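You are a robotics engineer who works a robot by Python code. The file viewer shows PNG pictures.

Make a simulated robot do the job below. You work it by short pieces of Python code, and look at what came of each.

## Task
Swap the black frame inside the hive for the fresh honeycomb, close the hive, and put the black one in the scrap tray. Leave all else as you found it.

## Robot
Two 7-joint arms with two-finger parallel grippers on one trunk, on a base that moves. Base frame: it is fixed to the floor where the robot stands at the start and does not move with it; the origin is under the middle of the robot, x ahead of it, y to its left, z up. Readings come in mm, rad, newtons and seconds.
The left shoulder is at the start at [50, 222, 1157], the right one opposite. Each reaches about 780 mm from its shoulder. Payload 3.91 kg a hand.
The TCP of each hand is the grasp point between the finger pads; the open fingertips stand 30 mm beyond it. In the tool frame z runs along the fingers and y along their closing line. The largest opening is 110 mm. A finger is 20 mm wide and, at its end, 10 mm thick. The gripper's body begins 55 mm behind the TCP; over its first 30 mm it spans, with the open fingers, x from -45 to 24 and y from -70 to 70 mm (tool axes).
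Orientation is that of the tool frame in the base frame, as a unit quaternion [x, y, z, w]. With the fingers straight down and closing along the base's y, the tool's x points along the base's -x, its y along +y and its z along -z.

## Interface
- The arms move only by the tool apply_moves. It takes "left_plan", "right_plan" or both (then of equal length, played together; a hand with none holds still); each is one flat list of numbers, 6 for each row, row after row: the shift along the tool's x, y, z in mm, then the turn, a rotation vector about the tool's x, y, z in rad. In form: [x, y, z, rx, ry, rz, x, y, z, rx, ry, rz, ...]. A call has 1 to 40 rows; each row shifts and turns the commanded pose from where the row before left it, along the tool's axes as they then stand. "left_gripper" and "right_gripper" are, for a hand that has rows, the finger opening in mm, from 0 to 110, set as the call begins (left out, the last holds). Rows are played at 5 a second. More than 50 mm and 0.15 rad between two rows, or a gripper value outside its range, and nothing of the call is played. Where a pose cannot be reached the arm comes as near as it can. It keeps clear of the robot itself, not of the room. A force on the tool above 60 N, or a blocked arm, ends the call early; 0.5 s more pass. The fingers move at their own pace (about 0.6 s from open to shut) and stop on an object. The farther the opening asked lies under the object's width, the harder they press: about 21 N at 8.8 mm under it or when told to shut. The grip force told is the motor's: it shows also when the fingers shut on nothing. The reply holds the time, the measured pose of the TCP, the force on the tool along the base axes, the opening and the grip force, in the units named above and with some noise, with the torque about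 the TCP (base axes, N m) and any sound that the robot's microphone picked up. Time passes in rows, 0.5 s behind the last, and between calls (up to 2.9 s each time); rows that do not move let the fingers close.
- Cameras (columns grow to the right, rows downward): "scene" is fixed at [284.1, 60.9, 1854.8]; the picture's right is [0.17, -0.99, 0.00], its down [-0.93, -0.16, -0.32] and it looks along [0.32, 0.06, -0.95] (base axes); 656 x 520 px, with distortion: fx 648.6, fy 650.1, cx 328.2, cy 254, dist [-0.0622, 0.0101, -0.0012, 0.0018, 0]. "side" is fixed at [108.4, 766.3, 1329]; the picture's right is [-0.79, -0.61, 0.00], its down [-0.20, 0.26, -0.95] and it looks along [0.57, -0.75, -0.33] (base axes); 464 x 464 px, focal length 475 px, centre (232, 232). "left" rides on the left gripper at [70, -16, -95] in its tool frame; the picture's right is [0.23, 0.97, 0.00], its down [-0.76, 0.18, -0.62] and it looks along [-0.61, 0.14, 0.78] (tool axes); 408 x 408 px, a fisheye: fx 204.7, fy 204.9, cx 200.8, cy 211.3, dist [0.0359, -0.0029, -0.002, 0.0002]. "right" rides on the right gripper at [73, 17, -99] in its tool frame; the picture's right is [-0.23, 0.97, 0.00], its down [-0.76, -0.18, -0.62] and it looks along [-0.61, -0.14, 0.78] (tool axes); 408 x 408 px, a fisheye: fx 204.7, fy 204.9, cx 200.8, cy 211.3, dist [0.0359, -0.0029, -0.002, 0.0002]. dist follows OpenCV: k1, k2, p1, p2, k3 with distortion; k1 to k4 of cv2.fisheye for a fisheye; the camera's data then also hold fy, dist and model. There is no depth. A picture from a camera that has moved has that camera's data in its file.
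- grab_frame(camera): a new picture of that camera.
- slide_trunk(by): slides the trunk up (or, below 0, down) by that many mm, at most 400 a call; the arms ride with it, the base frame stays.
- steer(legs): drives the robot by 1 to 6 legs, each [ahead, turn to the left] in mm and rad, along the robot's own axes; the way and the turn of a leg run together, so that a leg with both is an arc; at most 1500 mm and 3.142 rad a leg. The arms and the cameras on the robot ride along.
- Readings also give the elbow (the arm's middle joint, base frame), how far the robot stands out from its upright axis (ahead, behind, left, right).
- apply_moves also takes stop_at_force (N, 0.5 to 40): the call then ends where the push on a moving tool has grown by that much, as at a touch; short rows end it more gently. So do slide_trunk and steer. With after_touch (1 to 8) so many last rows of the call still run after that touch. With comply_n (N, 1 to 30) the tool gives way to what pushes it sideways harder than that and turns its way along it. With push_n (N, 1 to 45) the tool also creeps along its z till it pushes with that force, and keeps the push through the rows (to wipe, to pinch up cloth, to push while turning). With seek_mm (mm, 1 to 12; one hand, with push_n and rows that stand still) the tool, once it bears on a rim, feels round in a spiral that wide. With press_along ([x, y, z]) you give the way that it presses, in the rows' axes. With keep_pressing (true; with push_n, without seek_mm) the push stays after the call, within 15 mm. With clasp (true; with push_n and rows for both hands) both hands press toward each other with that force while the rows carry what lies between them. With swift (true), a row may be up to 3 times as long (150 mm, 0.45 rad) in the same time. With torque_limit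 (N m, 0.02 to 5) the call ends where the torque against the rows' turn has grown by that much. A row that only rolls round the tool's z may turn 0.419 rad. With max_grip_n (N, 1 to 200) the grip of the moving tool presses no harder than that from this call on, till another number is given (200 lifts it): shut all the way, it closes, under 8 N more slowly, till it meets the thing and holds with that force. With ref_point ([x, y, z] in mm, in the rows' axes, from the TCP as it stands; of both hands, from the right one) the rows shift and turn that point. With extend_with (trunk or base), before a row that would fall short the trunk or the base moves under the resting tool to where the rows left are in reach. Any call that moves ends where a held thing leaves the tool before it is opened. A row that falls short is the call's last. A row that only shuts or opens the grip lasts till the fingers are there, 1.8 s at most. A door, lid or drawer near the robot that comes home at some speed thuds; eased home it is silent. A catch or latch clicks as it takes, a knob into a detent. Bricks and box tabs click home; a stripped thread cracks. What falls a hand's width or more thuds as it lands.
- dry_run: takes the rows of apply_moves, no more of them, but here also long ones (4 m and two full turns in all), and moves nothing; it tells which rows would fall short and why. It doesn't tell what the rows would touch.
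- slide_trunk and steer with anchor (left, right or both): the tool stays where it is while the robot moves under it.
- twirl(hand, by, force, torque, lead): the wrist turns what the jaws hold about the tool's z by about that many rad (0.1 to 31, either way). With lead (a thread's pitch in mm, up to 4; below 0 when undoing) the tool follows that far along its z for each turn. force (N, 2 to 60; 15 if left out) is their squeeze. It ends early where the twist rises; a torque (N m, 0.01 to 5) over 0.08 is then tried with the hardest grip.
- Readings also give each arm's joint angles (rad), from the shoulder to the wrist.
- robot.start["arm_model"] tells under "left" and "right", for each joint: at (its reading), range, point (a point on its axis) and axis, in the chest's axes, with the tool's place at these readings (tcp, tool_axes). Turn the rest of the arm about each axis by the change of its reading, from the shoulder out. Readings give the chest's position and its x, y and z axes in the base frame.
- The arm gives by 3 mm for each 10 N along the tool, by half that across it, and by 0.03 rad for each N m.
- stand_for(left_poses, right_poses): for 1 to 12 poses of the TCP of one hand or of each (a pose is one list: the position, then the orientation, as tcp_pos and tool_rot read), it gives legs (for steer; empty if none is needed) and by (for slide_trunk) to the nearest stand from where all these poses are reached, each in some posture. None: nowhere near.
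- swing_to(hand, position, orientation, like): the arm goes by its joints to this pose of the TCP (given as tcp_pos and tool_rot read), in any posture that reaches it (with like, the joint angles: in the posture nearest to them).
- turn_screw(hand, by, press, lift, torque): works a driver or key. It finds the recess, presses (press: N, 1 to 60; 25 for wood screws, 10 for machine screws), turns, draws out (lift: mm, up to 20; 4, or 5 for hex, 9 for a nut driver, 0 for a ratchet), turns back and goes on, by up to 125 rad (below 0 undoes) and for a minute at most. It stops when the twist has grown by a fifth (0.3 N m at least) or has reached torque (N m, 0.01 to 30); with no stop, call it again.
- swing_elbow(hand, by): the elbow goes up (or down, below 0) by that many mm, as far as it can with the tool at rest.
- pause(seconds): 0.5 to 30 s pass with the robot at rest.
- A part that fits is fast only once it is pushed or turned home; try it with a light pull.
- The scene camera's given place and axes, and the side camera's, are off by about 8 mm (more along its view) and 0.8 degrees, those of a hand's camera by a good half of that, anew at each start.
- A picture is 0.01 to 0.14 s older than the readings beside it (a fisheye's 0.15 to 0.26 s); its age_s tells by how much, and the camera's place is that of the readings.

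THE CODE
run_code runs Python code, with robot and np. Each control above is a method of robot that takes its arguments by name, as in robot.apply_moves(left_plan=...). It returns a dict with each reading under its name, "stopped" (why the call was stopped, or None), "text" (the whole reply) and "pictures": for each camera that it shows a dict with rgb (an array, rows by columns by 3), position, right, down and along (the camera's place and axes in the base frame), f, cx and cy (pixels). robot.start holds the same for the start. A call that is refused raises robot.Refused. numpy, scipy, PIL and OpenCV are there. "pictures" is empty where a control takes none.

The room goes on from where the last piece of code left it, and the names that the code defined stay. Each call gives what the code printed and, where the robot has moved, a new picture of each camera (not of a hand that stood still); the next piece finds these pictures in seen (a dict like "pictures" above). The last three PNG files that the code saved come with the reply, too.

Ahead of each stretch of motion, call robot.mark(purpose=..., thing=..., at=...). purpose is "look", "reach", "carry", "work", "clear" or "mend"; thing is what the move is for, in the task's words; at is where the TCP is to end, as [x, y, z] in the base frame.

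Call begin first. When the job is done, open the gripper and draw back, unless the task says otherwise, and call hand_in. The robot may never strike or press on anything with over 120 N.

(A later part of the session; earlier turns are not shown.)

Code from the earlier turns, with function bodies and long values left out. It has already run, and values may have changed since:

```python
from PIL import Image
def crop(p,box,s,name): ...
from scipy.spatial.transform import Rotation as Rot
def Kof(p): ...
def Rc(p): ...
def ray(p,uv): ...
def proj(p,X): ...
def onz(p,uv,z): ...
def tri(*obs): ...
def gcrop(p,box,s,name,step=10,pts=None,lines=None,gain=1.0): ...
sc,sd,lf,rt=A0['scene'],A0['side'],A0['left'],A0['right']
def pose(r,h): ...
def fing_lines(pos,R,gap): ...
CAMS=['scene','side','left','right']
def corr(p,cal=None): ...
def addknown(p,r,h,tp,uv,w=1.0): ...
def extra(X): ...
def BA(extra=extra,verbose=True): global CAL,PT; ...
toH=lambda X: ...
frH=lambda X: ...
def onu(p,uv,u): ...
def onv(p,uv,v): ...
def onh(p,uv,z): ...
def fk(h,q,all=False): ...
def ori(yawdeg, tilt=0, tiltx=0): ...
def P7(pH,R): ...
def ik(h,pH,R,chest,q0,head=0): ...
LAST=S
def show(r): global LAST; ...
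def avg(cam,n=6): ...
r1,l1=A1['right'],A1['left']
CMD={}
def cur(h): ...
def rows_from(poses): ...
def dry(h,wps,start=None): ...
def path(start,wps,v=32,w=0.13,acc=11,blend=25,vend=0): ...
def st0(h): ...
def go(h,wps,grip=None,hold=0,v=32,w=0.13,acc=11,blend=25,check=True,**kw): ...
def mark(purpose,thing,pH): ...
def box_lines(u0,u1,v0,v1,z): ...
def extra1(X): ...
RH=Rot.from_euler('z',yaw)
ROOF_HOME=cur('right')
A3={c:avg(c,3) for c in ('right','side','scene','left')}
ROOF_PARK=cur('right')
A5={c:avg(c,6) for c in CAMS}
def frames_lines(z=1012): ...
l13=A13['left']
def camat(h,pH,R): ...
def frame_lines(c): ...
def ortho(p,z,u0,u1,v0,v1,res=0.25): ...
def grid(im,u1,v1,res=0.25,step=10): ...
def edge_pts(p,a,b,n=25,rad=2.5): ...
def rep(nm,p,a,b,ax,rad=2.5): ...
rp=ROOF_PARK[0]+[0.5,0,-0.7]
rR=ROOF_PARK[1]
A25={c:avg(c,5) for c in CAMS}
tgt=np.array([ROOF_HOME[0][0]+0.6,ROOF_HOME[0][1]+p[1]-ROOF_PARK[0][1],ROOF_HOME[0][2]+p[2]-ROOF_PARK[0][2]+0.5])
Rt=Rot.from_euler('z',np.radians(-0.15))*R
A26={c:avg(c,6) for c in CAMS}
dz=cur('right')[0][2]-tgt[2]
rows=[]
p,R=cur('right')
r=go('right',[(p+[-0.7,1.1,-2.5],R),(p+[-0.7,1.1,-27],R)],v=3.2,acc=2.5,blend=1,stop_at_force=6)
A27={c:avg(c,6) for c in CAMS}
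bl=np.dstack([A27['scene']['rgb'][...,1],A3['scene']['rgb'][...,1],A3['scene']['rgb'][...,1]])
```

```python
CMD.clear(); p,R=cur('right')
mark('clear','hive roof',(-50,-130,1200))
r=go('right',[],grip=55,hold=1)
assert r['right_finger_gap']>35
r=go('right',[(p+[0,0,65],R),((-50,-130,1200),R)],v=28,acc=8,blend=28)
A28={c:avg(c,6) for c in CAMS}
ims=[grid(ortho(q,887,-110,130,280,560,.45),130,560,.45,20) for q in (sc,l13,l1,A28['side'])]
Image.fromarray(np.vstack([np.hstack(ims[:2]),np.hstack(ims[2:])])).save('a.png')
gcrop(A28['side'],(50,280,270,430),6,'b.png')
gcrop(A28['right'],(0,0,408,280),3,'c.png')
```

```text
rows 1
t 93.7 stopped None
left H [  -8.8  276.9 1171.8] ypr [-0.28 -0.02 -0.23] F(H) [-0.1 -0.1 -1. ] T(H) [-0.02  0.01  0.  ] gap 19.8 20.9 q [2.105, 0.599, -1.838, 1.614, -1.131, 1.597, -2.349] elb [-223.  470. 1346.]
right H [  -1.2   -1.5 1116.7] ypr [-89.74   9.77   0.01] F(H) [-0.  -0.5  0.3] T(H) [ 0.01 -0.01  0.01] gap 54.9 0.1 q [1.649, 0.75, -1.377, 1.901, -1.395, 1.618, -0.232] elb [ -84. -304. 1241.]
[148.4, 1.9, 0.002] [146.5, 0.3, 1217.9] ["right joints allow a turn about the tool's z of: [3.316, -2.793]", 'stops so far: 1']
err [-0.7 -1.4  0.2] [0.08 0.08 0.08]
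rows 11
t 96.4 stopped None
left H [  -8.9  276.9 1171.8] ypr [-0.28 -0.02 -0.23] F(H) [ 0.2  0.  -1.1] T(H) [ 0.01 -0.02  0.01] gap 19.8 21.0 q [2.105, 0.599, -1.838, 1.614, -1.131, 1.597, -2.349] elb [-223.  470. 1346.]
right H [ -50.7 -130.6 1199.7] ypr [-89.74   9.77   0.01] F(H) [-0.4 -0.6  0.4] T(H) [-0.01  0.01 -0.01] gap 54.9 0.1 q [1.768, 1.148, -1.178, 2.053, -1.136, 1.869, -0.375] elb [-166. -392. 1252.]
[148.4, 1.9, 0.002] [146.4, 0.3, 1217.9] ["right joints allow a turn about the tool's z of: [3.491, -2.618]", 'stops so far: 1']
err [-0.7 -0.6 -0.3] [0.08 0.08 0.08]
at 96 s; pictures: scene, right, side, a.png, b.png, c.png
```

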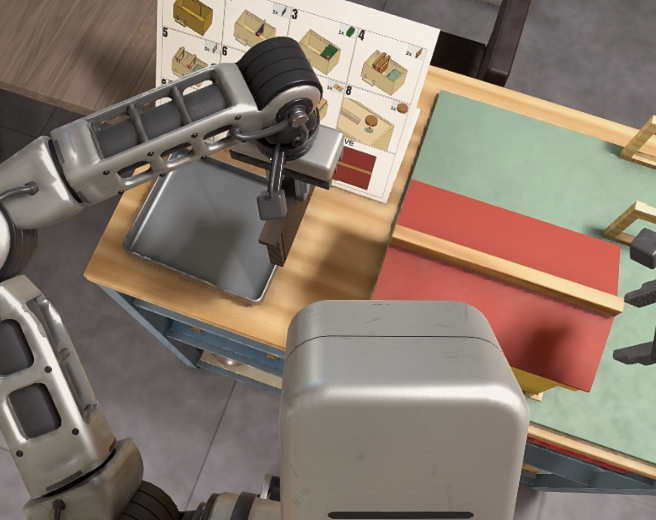

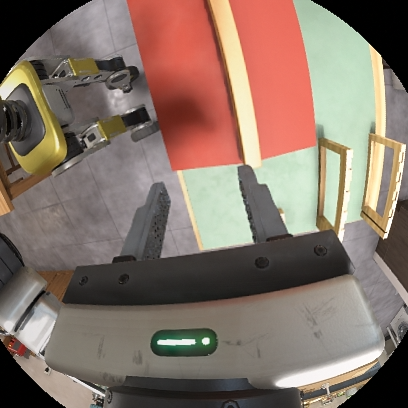

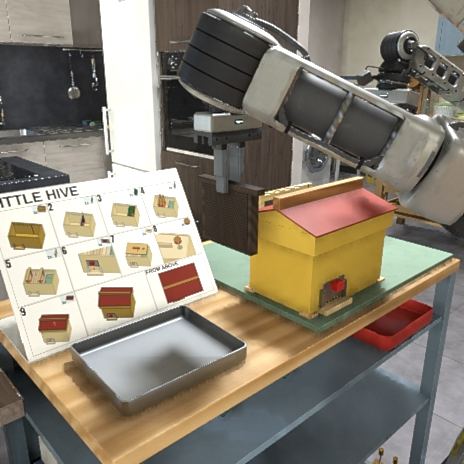

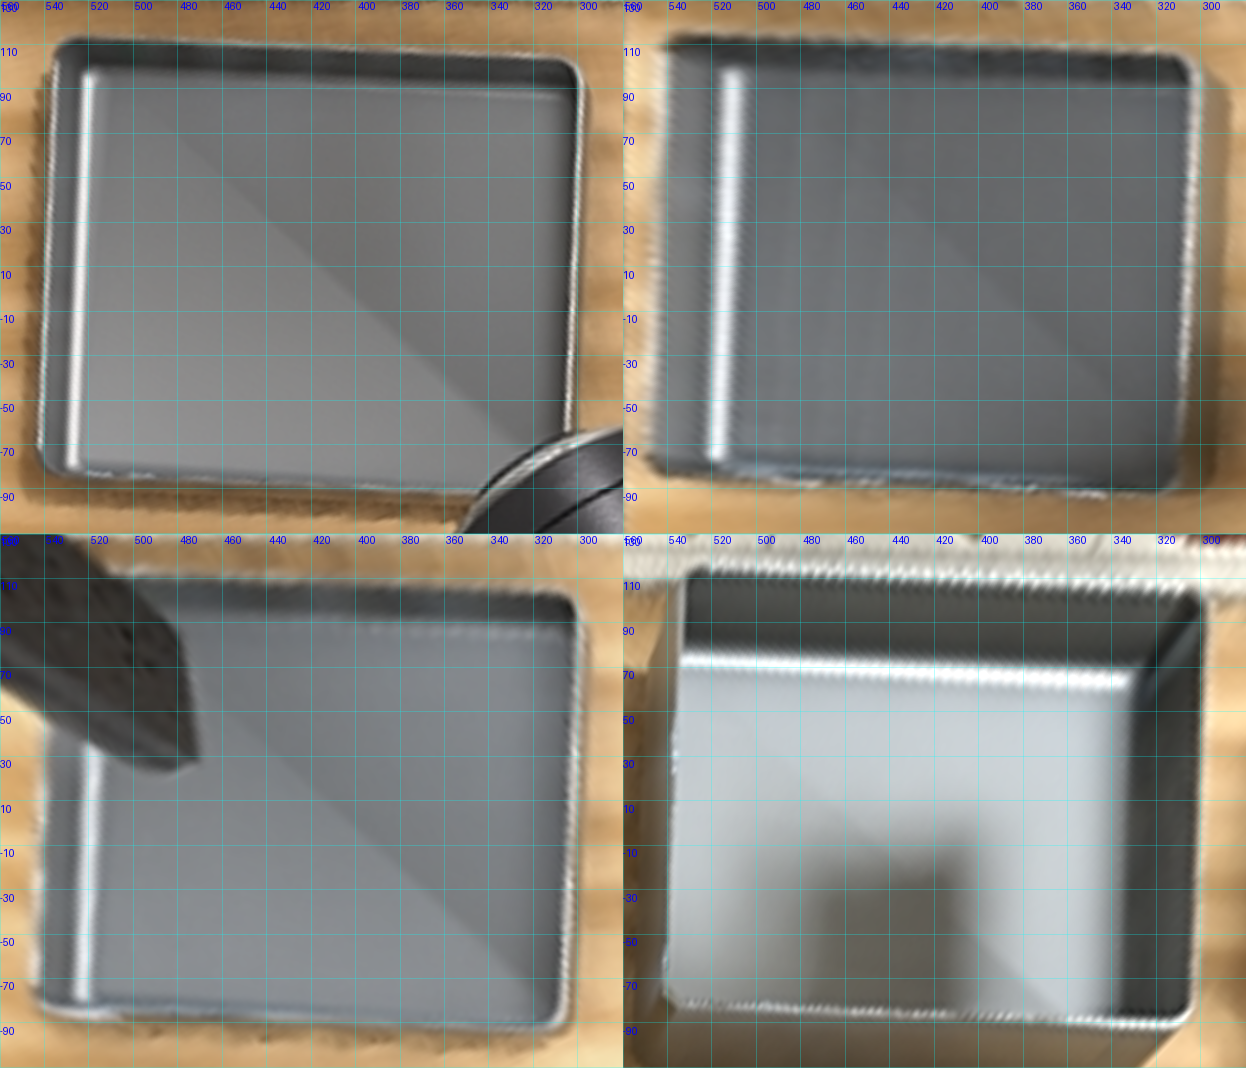

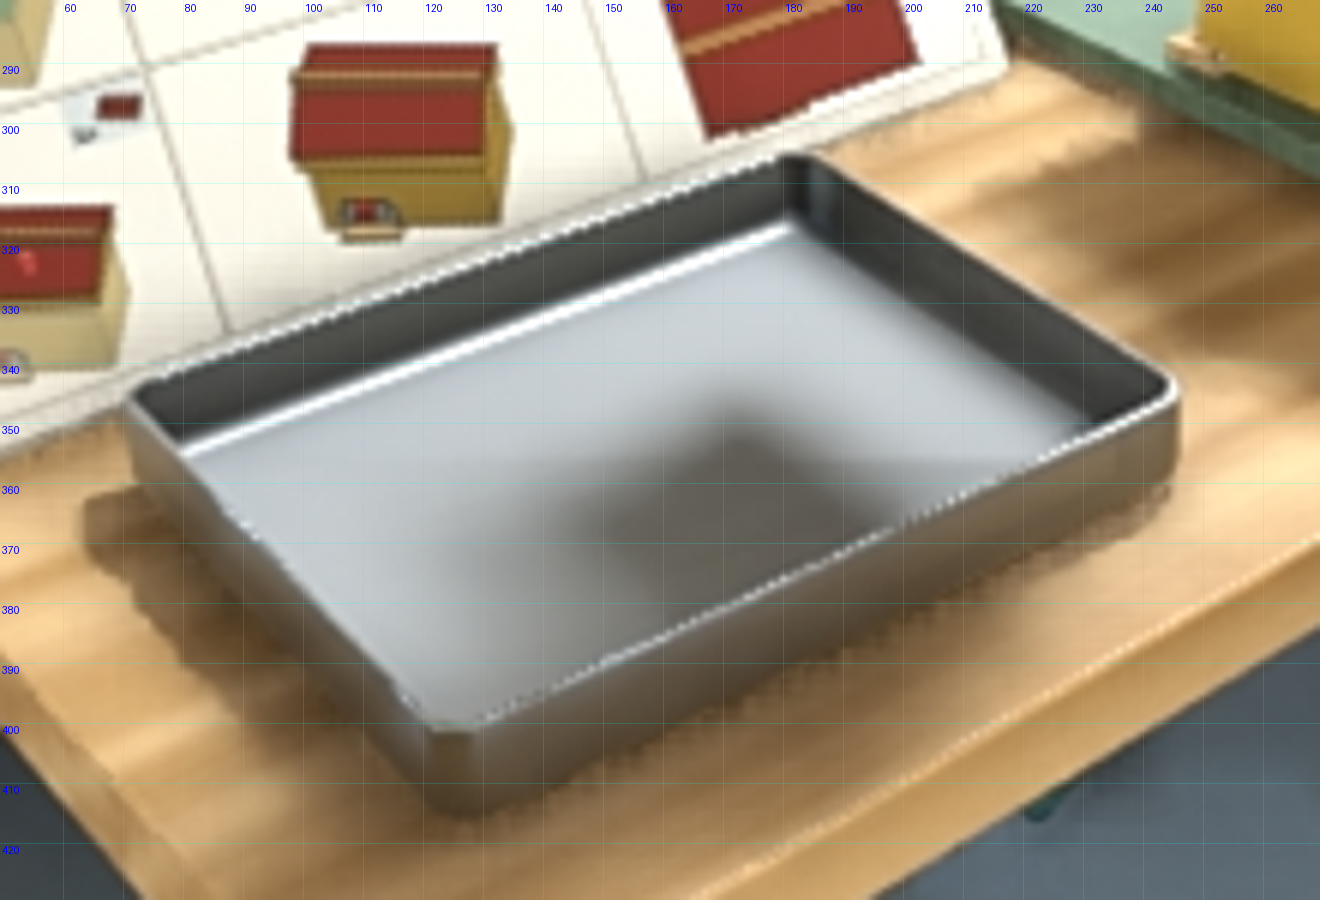

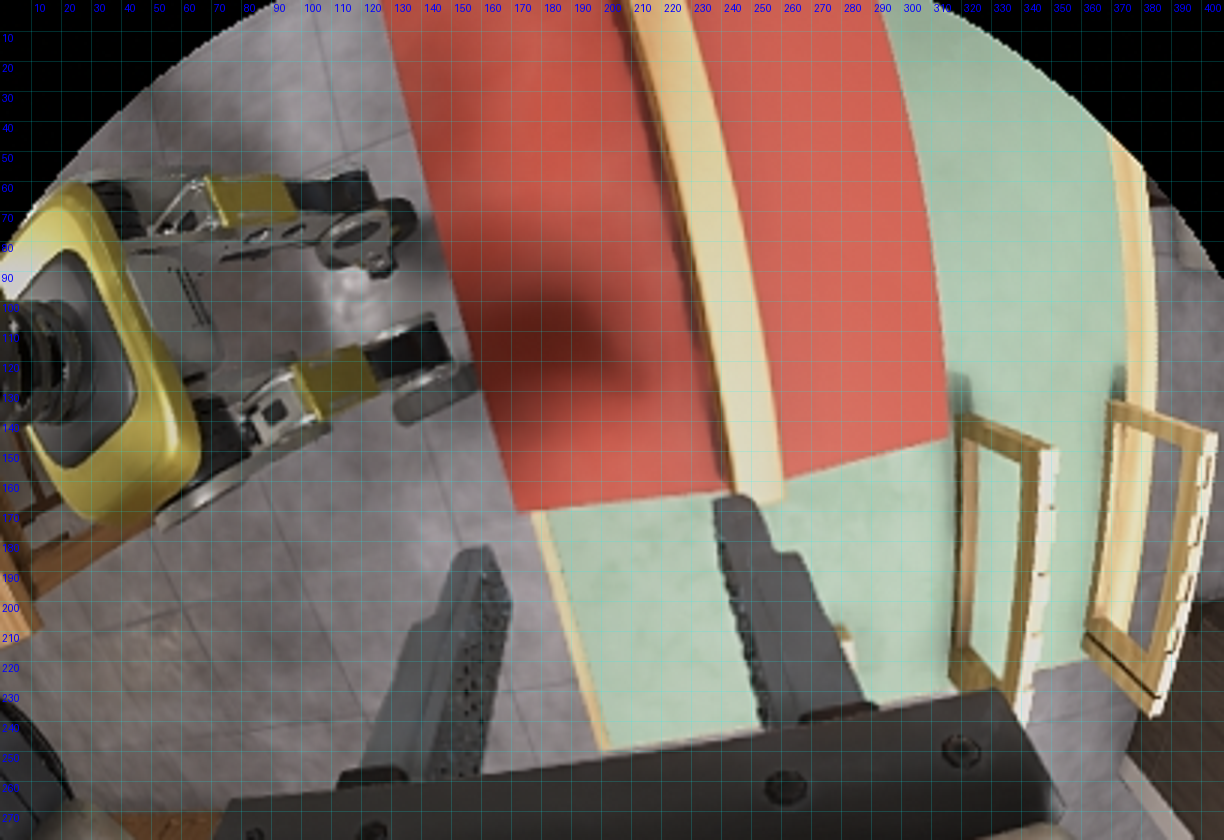

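```python
cd=corr(A28['side']); X=onh(cd,(125,401),887); print(X.round(1),onv(cd,(126,415.7),X[1]).round(1), onu(cd,(130,337.5),104).round(1))
Rtr=ori(87.7,0,58); print(RH.inv().apply(Rtr.apply(np.eye(3))).round(2))
Ttr=np.array([-21.5,421.5,937.0])
wps=[((-25,400,1085),ori(65,0,14)),(Ttr+[0,0,45],Rtr),(Ttr+[0,0,12],Rtr)]
CMD.clear(); ps=path(cur('left'),wps,v=28,w=0.12,acc=7,blend=[70,16]); print(len(ps))
print(robot.dry_run(left_plan=rows_from(ps))['text'])
q=np.array(LAST['left_joint angles']); chest=np.array(LAST['chest position'])
for p,R in ps[1::2]+[ps[-1]]:
    q,e,el=ik('left',p,R,chest,q)
    C=np.array([p+RH.inv().apply(R.apply([x,y,130.3])) for x in (-65,65) for y in (-9.8,9.8)])
    print(p.round(),q.round(2),round(e,1),el.round(),'bottom z',C[:,2].min().round(),'u',C[:,0].max().round(),'v',C[:,1].min().round(),C[:,1].max().round())
```

```text
[-79.  538.5 887. ] [-78.3 538.5 861. ] [104.  422.5 861.4]
[[-0.04 -1.    0.  ]
 [-0.53  0.02 -0.85]
 [ 0.85 -0.03 -0.53]]
23
left hand would fall short: row 19 (row 19: joint 5 at its end (1 is at the shoulder); short by 6.0 mm and 0.035 rad; another posture of the arm reaches the last pose; with extend_with the robot looks for a place from which the rows are in reach)
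[  -9.  279. 1170.] [ 2.1   0.61 -1.84  1.62 -1.13  1.59 -2.34] 0.0 [-225.  472. 1343.] bottom z 1040.0 u 56.0 v 267.0 289.0
[ -11.  293. 1160.] [ 2.1   0.66 -1.86  1.66 -1.15  1.55 -2.23] 0.0 [-235.  485. 1338.] bottom z 1029.0 u 57.0 v 270.0 308.0
[ -14.  317. 1143.] [ 2.1   0.76 -1.9   1.72 -1.18  1.48 -2.05] 0.0 [-253.  506. 1327.] bottom z 1011.0 u 57.0 v 276.0 341.0
[ -17.  342. 1126.] [ 2.09  0.86 -1.94  1.78 -1.23  1.41 -1.87] 0.0 [-274.  525. 1316.] bottom z 993.0 u 55.0 v 286.0 376.0
[ -21.  368. 1108.] [ 2.09  0.96 -1.98  1.82 -1.29  1.34 -1.68] 0.0 [-294.  541. 1303.] bottom z 976.0 u 50.0 v 300.0 409.0
[ -23.  389. 1088.] [ 2.07  1.04 -2.02  1.86 -1.36  1.26 -1.48] 0.0 [-312.  552. 1291.] bottom z 959.0 u 43.0 v 314.0 437.0
[ -24.  403. 1064.] [ 2.04  1.17 -2.05  1.98 -1.55  1.08 -1.31] 0.0 [-343.  567. 1269.] bottom z 938.0 u 55.0 v 324.0 452.0
[ -23.  410. 1036.] [ 1.94  1.3  -2.09  2.1  -1.88  0.85 -1.08] 0.0 [-374.  577. 1244.] bottom z 921.0 u 74.0 v 331.0 461.0
[ -22.  416. 1008.] [ 1.76  1.37 -2.08  2.17 -2.39  0.65 -0.67] 0.1 [-393.  580. 1222.] bottom z 910.0 u 88.0 v 340.0 471.0
[-22. 421. 979.] [ 0.39  1.33 -0.81  2.17 -2.86  0.63 -0.48] 1.0 [-423.  573. 1145.] bottom z 901.0 u 97.0 v 352.0 482.0
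[-22. 422. 952.] [ 0.1   1.19 -0.53  2.12 -2.86  0.63 -0.64] 0.1 [-436.  557. 1101.] bottom z 875.0 u 97.0 v 352.0 482.0
[-22. 422. 949.] [ 0.08  1.17 -0.5   2.11 -2.86  0.62 -0.67] 0.0 [-438.  555. 1096.] bottom z 872.0 u 97.0 v 352.0 482.0
at 96 s; pictures: scene, side
```

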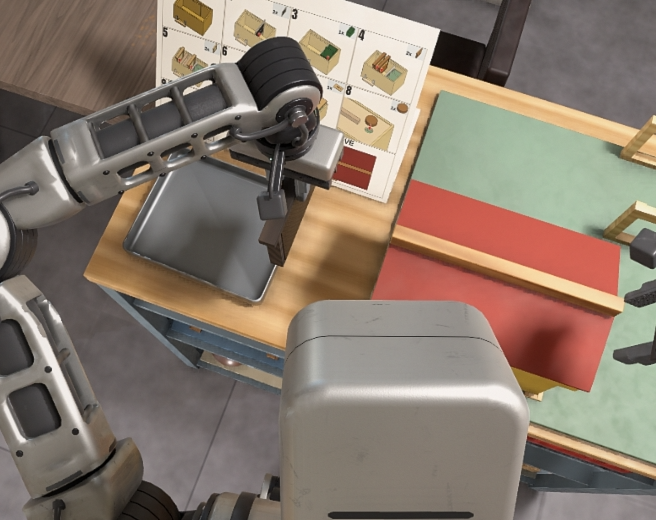

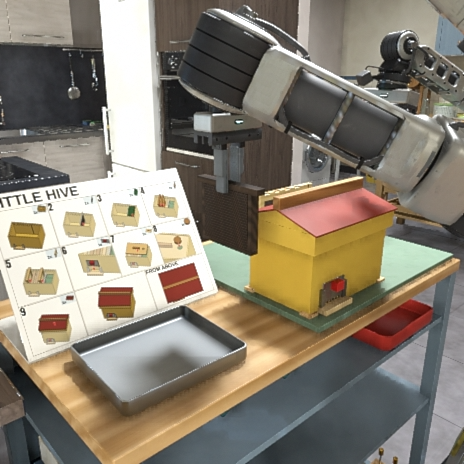

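```python
TC=np.array([10,420.5,0])
def plan(yw,tl=58):
    R=ori(yw,0,tl); a=np.radians(yw-90); d=np.array([np.cos(a),np.sin(a),0]); ph=np.radians(90-tl)
    off=RH.inv().apply(R.apply([0,9.8,130.3]))
    edge=TC+d*62+[0,0,861]; T=edge-off
    return R,T,d
for yw in (80,75,70,65,20,10,0):
    R,T,d=plan(yw)
    wps=[((T[0],T[1]-20,1085),ori(yw*.75,0,14)),(T+[0,0,45],R),(T,R)]
    ps=path(cur('left'),wps,v=28,w=0.12,acc=7,blend=[70,16])
    q=np.array(LAST['left_joint angles'])
    for p,RR in ps[1:]: q,e,el=ik('left',p,RR,chest,q)
    C=np.array([T+RH.inv().apply(R.apply([x,y,130.3])) for x in (-64,64) for y in (-9.8,)]); n=np.array([-d[1],d[0],0])
    print(yw,T.round(),q.round(2),round(e,1),el.round(),C[:,:2].round().tolist(),[(TC-d*53+s*76.5*n)[:2].round().tolist() for s in (1,-1)],robot.dry_run(left_plan=rows_from(ps))['text'][:110])
```

```text
80 [-33. 428. 938.] [ 0.17  1.33 -0.69  2.06 -2.86  0.38 -0.61] 0.0 [-438.  570. 1137.] [[92.0, 471.0], [70.0, 345.0]] [[-29.0, 505.0], [-55.0, 354.0]] every row is in reach
75 [-32. 432. 938.] [ 0.52  1.4  -1.07  2.01 -2.86  0.24 -0.57] 0.0 [-427.  577. 1164.] [[96.0, 464.0], [63.0, 340.0]] [[-21.0, 508.0], [-61.0, 360.0]] every row is in reach
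70 [-31. 435. 938.] [ 0.99  1.42 -1.58  1.95 -2.82  0.1  -0.6 ] 0.0 [-416.  580. 1183.] [[100.0, 456.0], [56.0, 336.0]] [[-14.0, 511.0], [-66.0, 367.0]] every row is in reach
65 [-29. 439. 938.] [ 1.12  1.42 -1.7   1.89 -0.92  0.06 -2.53] 0.1 [-412.  580. 1187.] [[103.0, 448.0], [49.0, 332.0]] [[-6.0, 512.0], [-70.0, 374.0]] every row is in reach
20 [ -5. 461. 938.] [ 0.48  0.64  0.02  1.19 -1.57  1.7  -3.  ] 13.6 [-323.  480. 1015.] [[95.0, 374.0], [-25.0, 331.0]] [[64.0, 496.0], [-80.0, 444.0]] left hand would fall short: row 17, 18 (row 17: joint 7 at its end (1 is at the shoulder); short by 9.0 mm and
10 [  2. 463. 938.] [ 0.56  0.64 -0.05  1.16 -1.57  1.81 -3.  ] 43.5 [-305.  481. 1026.] [[86.0, 360.0], [-40.0, 338.0]] [[76.0, 486.0], [-75.0, 459.0]] left hand would fall short: row 15, 16, 17, 18 (row 15: joint 7 at its end (1 is at the shoulder); short by 15
0 [ 10. 464. 938.] [ 0.63  0.62 -0.1   1.14 -1.57  1.92 -3.  ] 73.0 [-289.  479. 1033.] [[74.0, 348.0], [-54.0, 348.0]] [[86.0, 474.0], [-66.0, 474.0]] left hand would fall short: row 12, 13, 14, 15, 16, 17, 18 (row 12: joint 7 at its end (1 is at the shoulder);
at 96 s; pictures: scene, side
```

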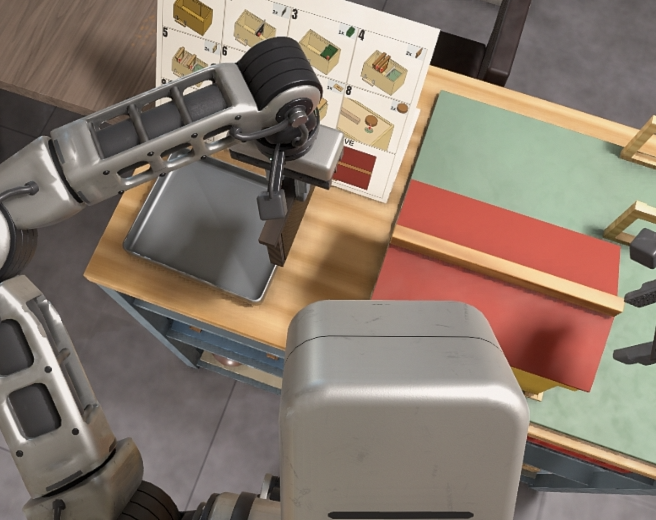

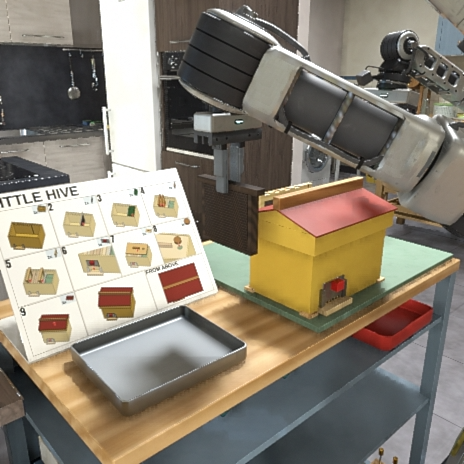

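```python
YW,TL=81,56
Rtr=ori(YW,0,TL); off=RH.inv().apply(Rtr.apply([0,9.8,130.3])); Ttr=np.array([76,412,861])-off; print(Ttr.round(1))
wps=[((Ttr[0],Ttr[1]-20,1080),ori(YW*.75,0,14)),(Ttr+[0,0,38],ori(YW,0,TL-3)),(Ttr+[0,0,11],Rtr)]
mark('carry','black frame',Ttr)
CMD.clear()
r=go('left',wps,v=24,w=0.10,acc=5,blend=[70,14])
R29=LAST; A29={c:avg(c,5) for c in CAMS}
def bl_lines(r):
    p,R=pose(r,'left'); L=[]
    for y in (-9.8,9.8):
        c=[(-64,y,15.3),(64,y,15.3),(64,y,130.3),(-64,y,130.3)]
        L+=[(p+R.apply(c[i]),p+R.apply(c[(i+1)%4])) for i in range(4)]
    return L
gcrop(corr(A29['side']),(50,240,330,430),4.5,'a.png',lines=bl_lines(R29))
gcrop(corr(A29['scene']),(90,120,340,360),4.5,'b.png',lines=bl_lines(R29))
```

```text
[-25.3 428.  942. ]
rows 25
t 101.9 stopped None
left H [-25.  427.7 952.7] ypr [ 81.18   0.02 -55.96] F(H) [ 0.   0.5 -0.8] T(H) [0.   0.09 0.  ] gap 19.8 21.2 q [0.686, 1.395, -1.197, 2.077, -2.862, 0.426, -0.476] elb [-415.  579. 1171.]
right H [ -50.8 -130.3 1199.9] ypr [-89.81   9.76   0.  ] F(H) [ 0.4  0.6 -0.6] T(H) [0.02 0.02 0.01] gap 54.9 0.2 q [1.796, 1.152, -1.211, 2.051, -1.129, 1.859, -0.379] elb [-165. -395. 1256.]
[148.4, 1.9, 0.002] [146.4, 0.3, 1217.8] ["left joints allow a turn about the tool's z of: [2.443, -5.236]", 'stops so far: 1']
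err [ 0.3 -0.4 -0.3] [-0.01  0.04  0.18]
at 102 s; pictures: scene, left, side, a.png, b.png
```

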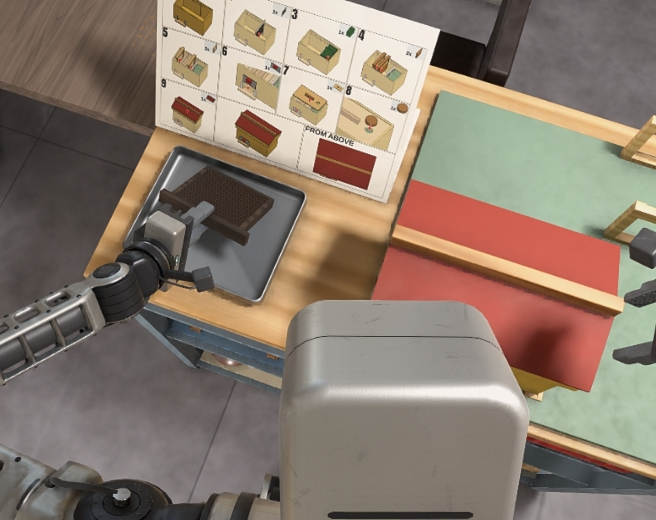

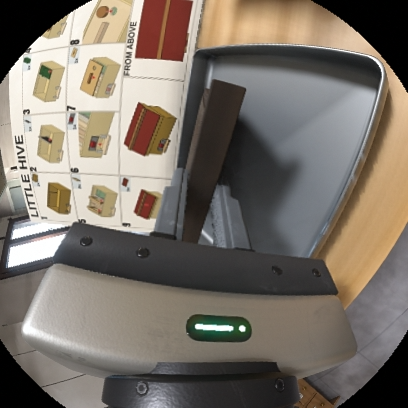

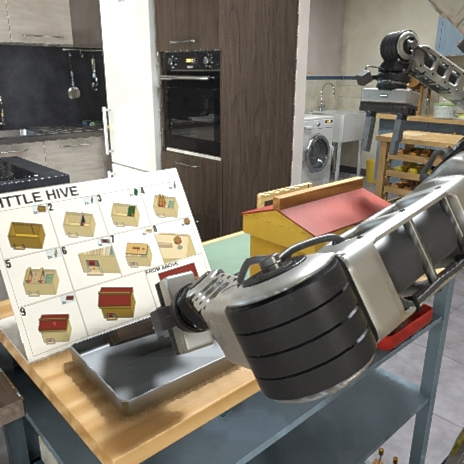

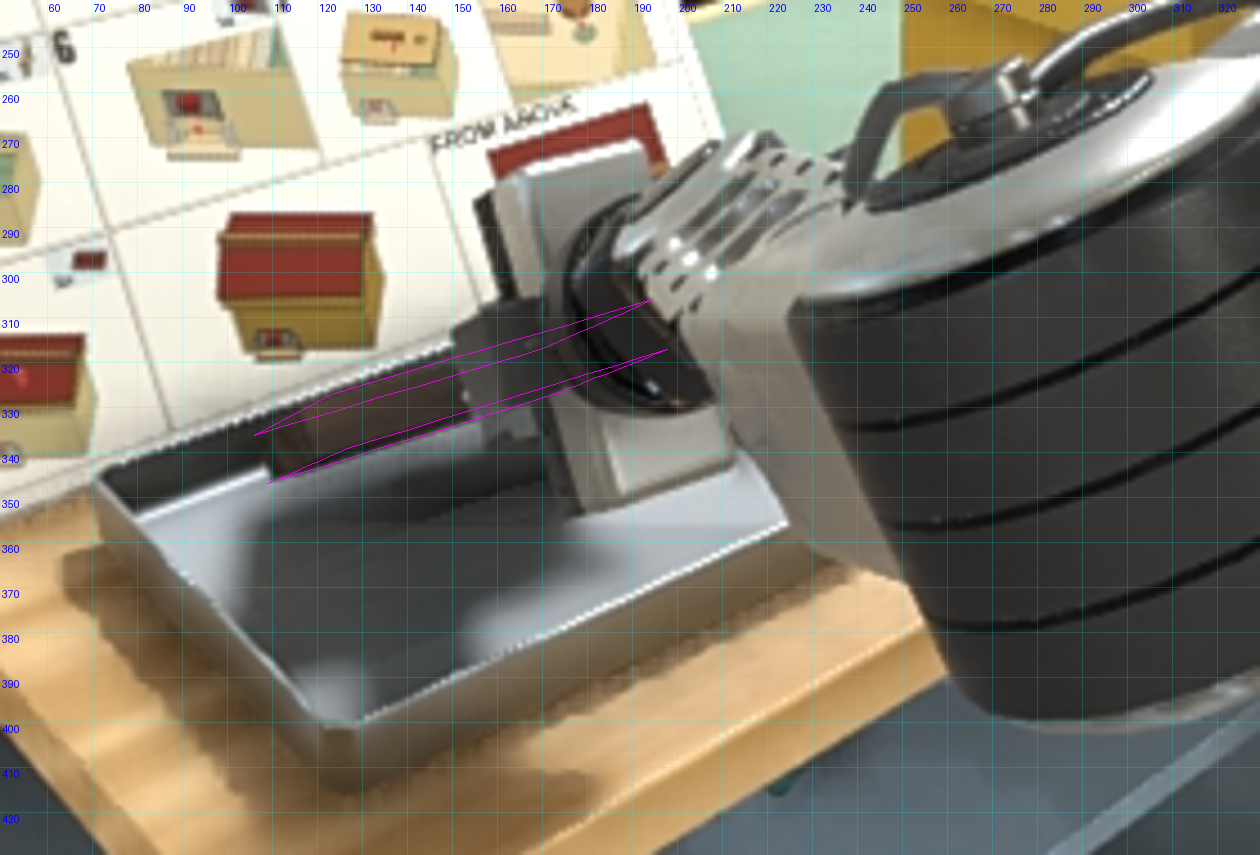

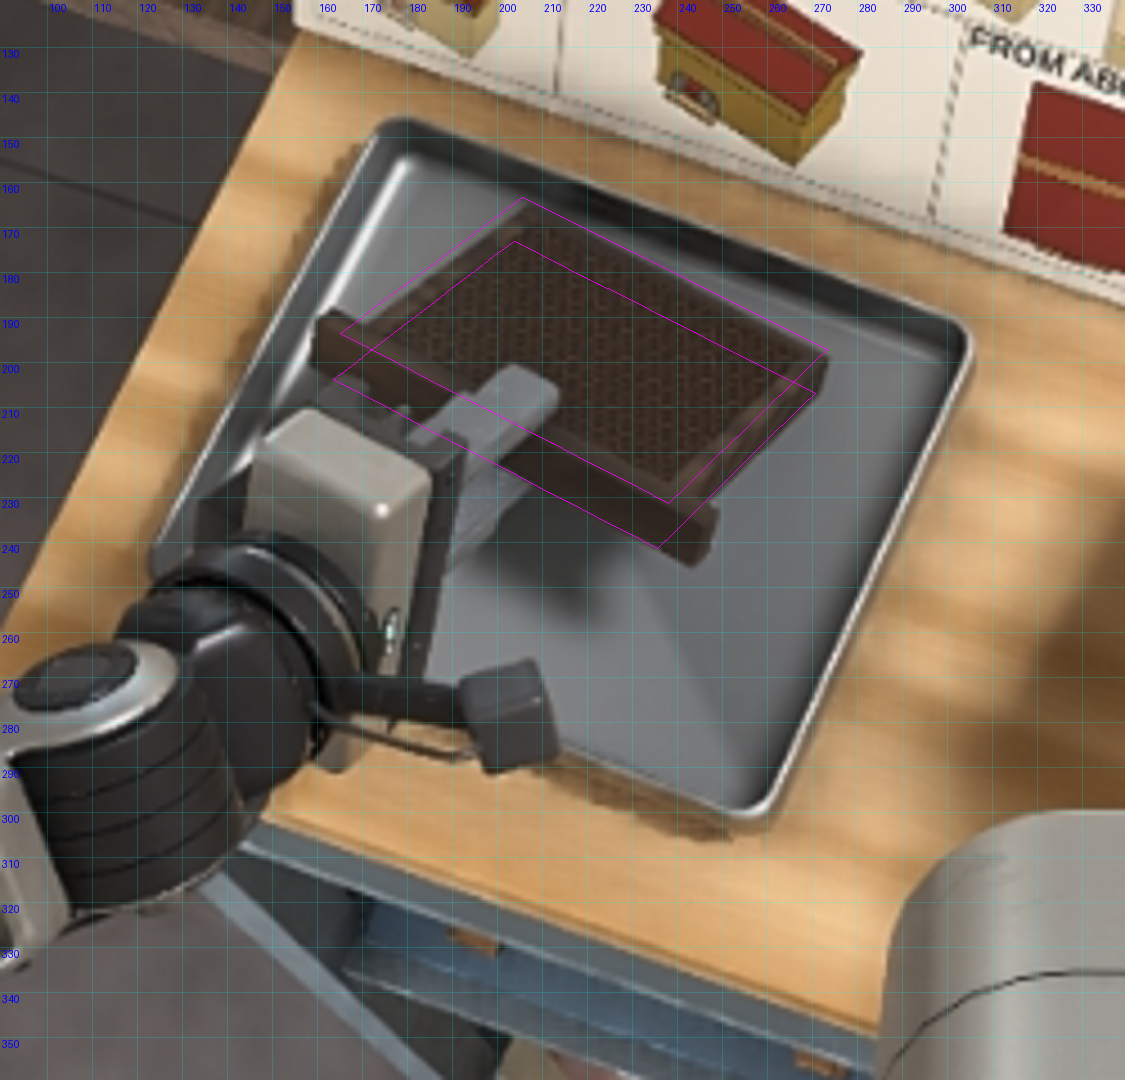

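```python
p,R=st0('left')
r=go('left',[((p[0],p[1],938.5),R)],v=2.5,acc=2.5,stop_at_force=2.2)
A30={c:avg(c,4) for c in ('left','side')}
gcrop(corr(A30['side']),(60,290,240,420),7,'a.png',gain=1.5,step=0)
gcrop(A30['left'],(150,30,408,270),4.5,'b.png',gain=1.5,step=0)
```

```text
rows 7
t 103.7 stopped stopped in row 7 (left hand): the force on the tool changed by as much as was asked; the commanded pose now lies on the row's line, as far along as the tool got
left H [-24.2 427.  943.8] ypr [ 81.21   0.05 -56.44] F(H) [ 1.  -0.7  0.4] T(H) [-0.01 -0.01  0.02] gap 19.8 20.8 q [0.527, 1.363, -1.047, 2.058, -2.882, 0.424, -0.499] elb [-418.  576. 1155.]
right H [ -50.8 -130.4 1200. ] ypr [-89.81   9.76   0.  ] F(H) [-0.2 -0.6 -0.5] T(H) [-0.03  0.01 -0.02] gap 54.9 0.0 q [1.796, 1.15, -1.211, 2.051, -1.129, 1.859, -0.379] elb [-165. -395. 1256.]
[148.4, 1.9, 0.002] [146.4, 0.3, 1217.8] ["left joints allow a turn about the tool's z of: [2.443, -5.236]", 'stops so far: 1', "stopped in row 7 (left hand): the force on the tool changed by as much as was asked; the commanded pose now lies on the row's line, as far along as the tool got"]
at 104 s; pictures: scene, left, side, a.png, b.png
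```

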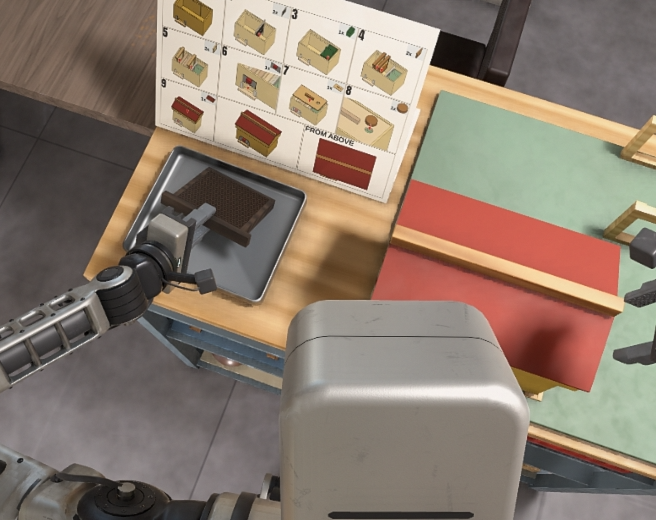

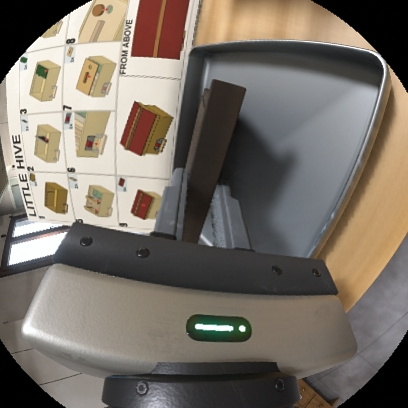

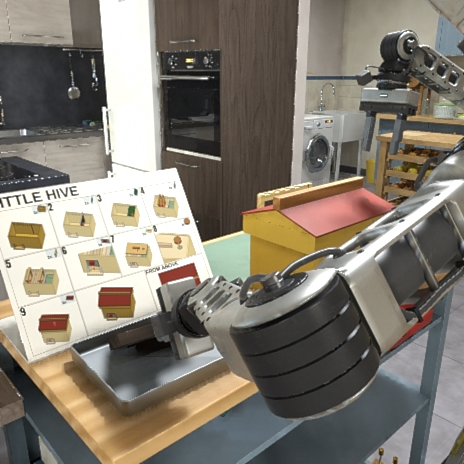

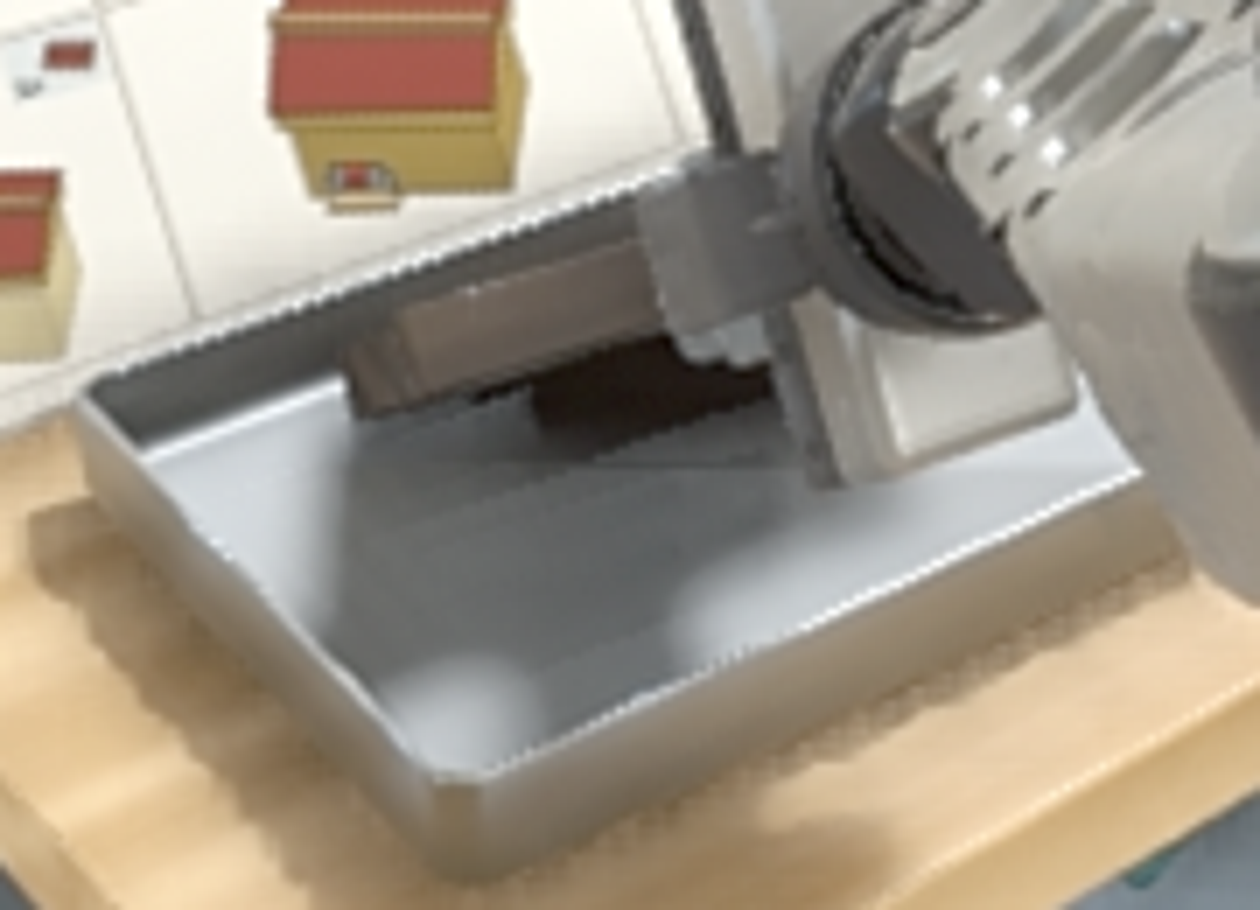

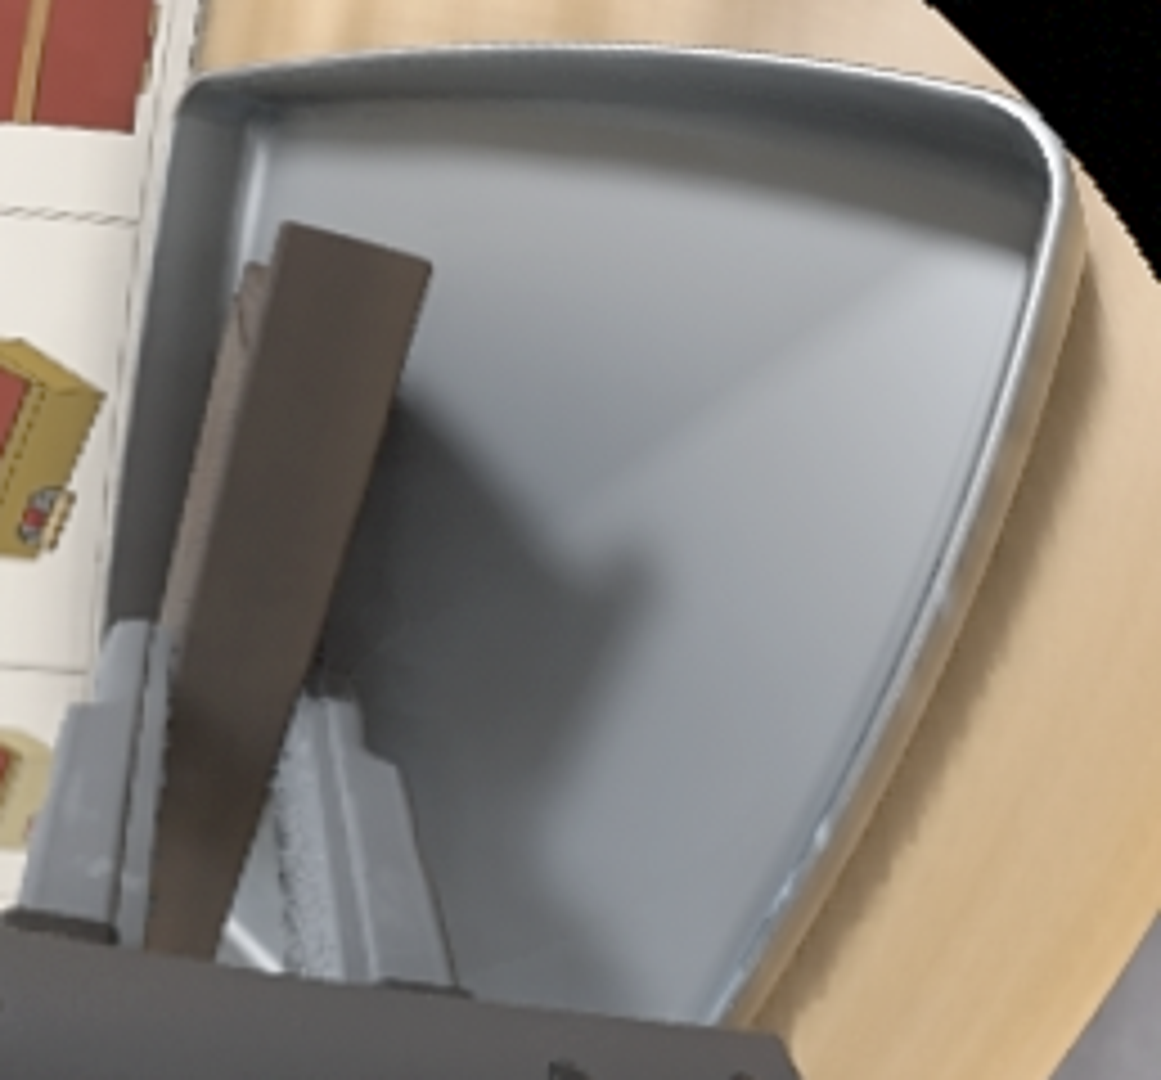

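```python
CMD.clear(); p,R=cur('left')
mark('carry','black frame',p)
r=go('left',[],grip=104,hold=2)
A31={c:avg(c,4) for c in ('left','side','scene')}
gcrop(corr(A31['side']),(60,290,240,420),7,'a.png',gain=1.5,step=0)
gcrop(A31['left'],(80,30,408,270),4,'b.png',gain=1.5,step=0)
```

```text
rows 2
t 104.6 stopped None
left H [-24.  427.1 943.9] ypr [ 81.25   0.23 -55.99] F(H) [ 0.3 -1.9 -1.1] T(H) [ 0.01  0.02 -0.01] gap 103.9 0.2 q [0.536, 1.363, -1.051, 2.058, -2.854, 0.426, -0.52] elb [-417.  574. 1154.]
right H [ -50.7 -130.3 1200.1] ypr [-89.81   9.69   0.09] F(H) [-0.7 -0.5 -0.1] T(H) [ 0.02  0.   -0.01] gap 54.9 0.2 q [1.796, 1.15, -1.211, 2.051, -1.129, 1.859, -0.379] elb [-168. -394. 1258.]
[148.4, 1.9, 0.002] [146.4, 0.3, 1217.8] ["left joints allow a turn about the tool's z of: [2.443, -5.236]", 'stops so far: 1']
err [0.2 0.1 0.1] [-0.11  0.47  0.04]
at 105 s; pictures: scene, left, side, a.png, b.png
```

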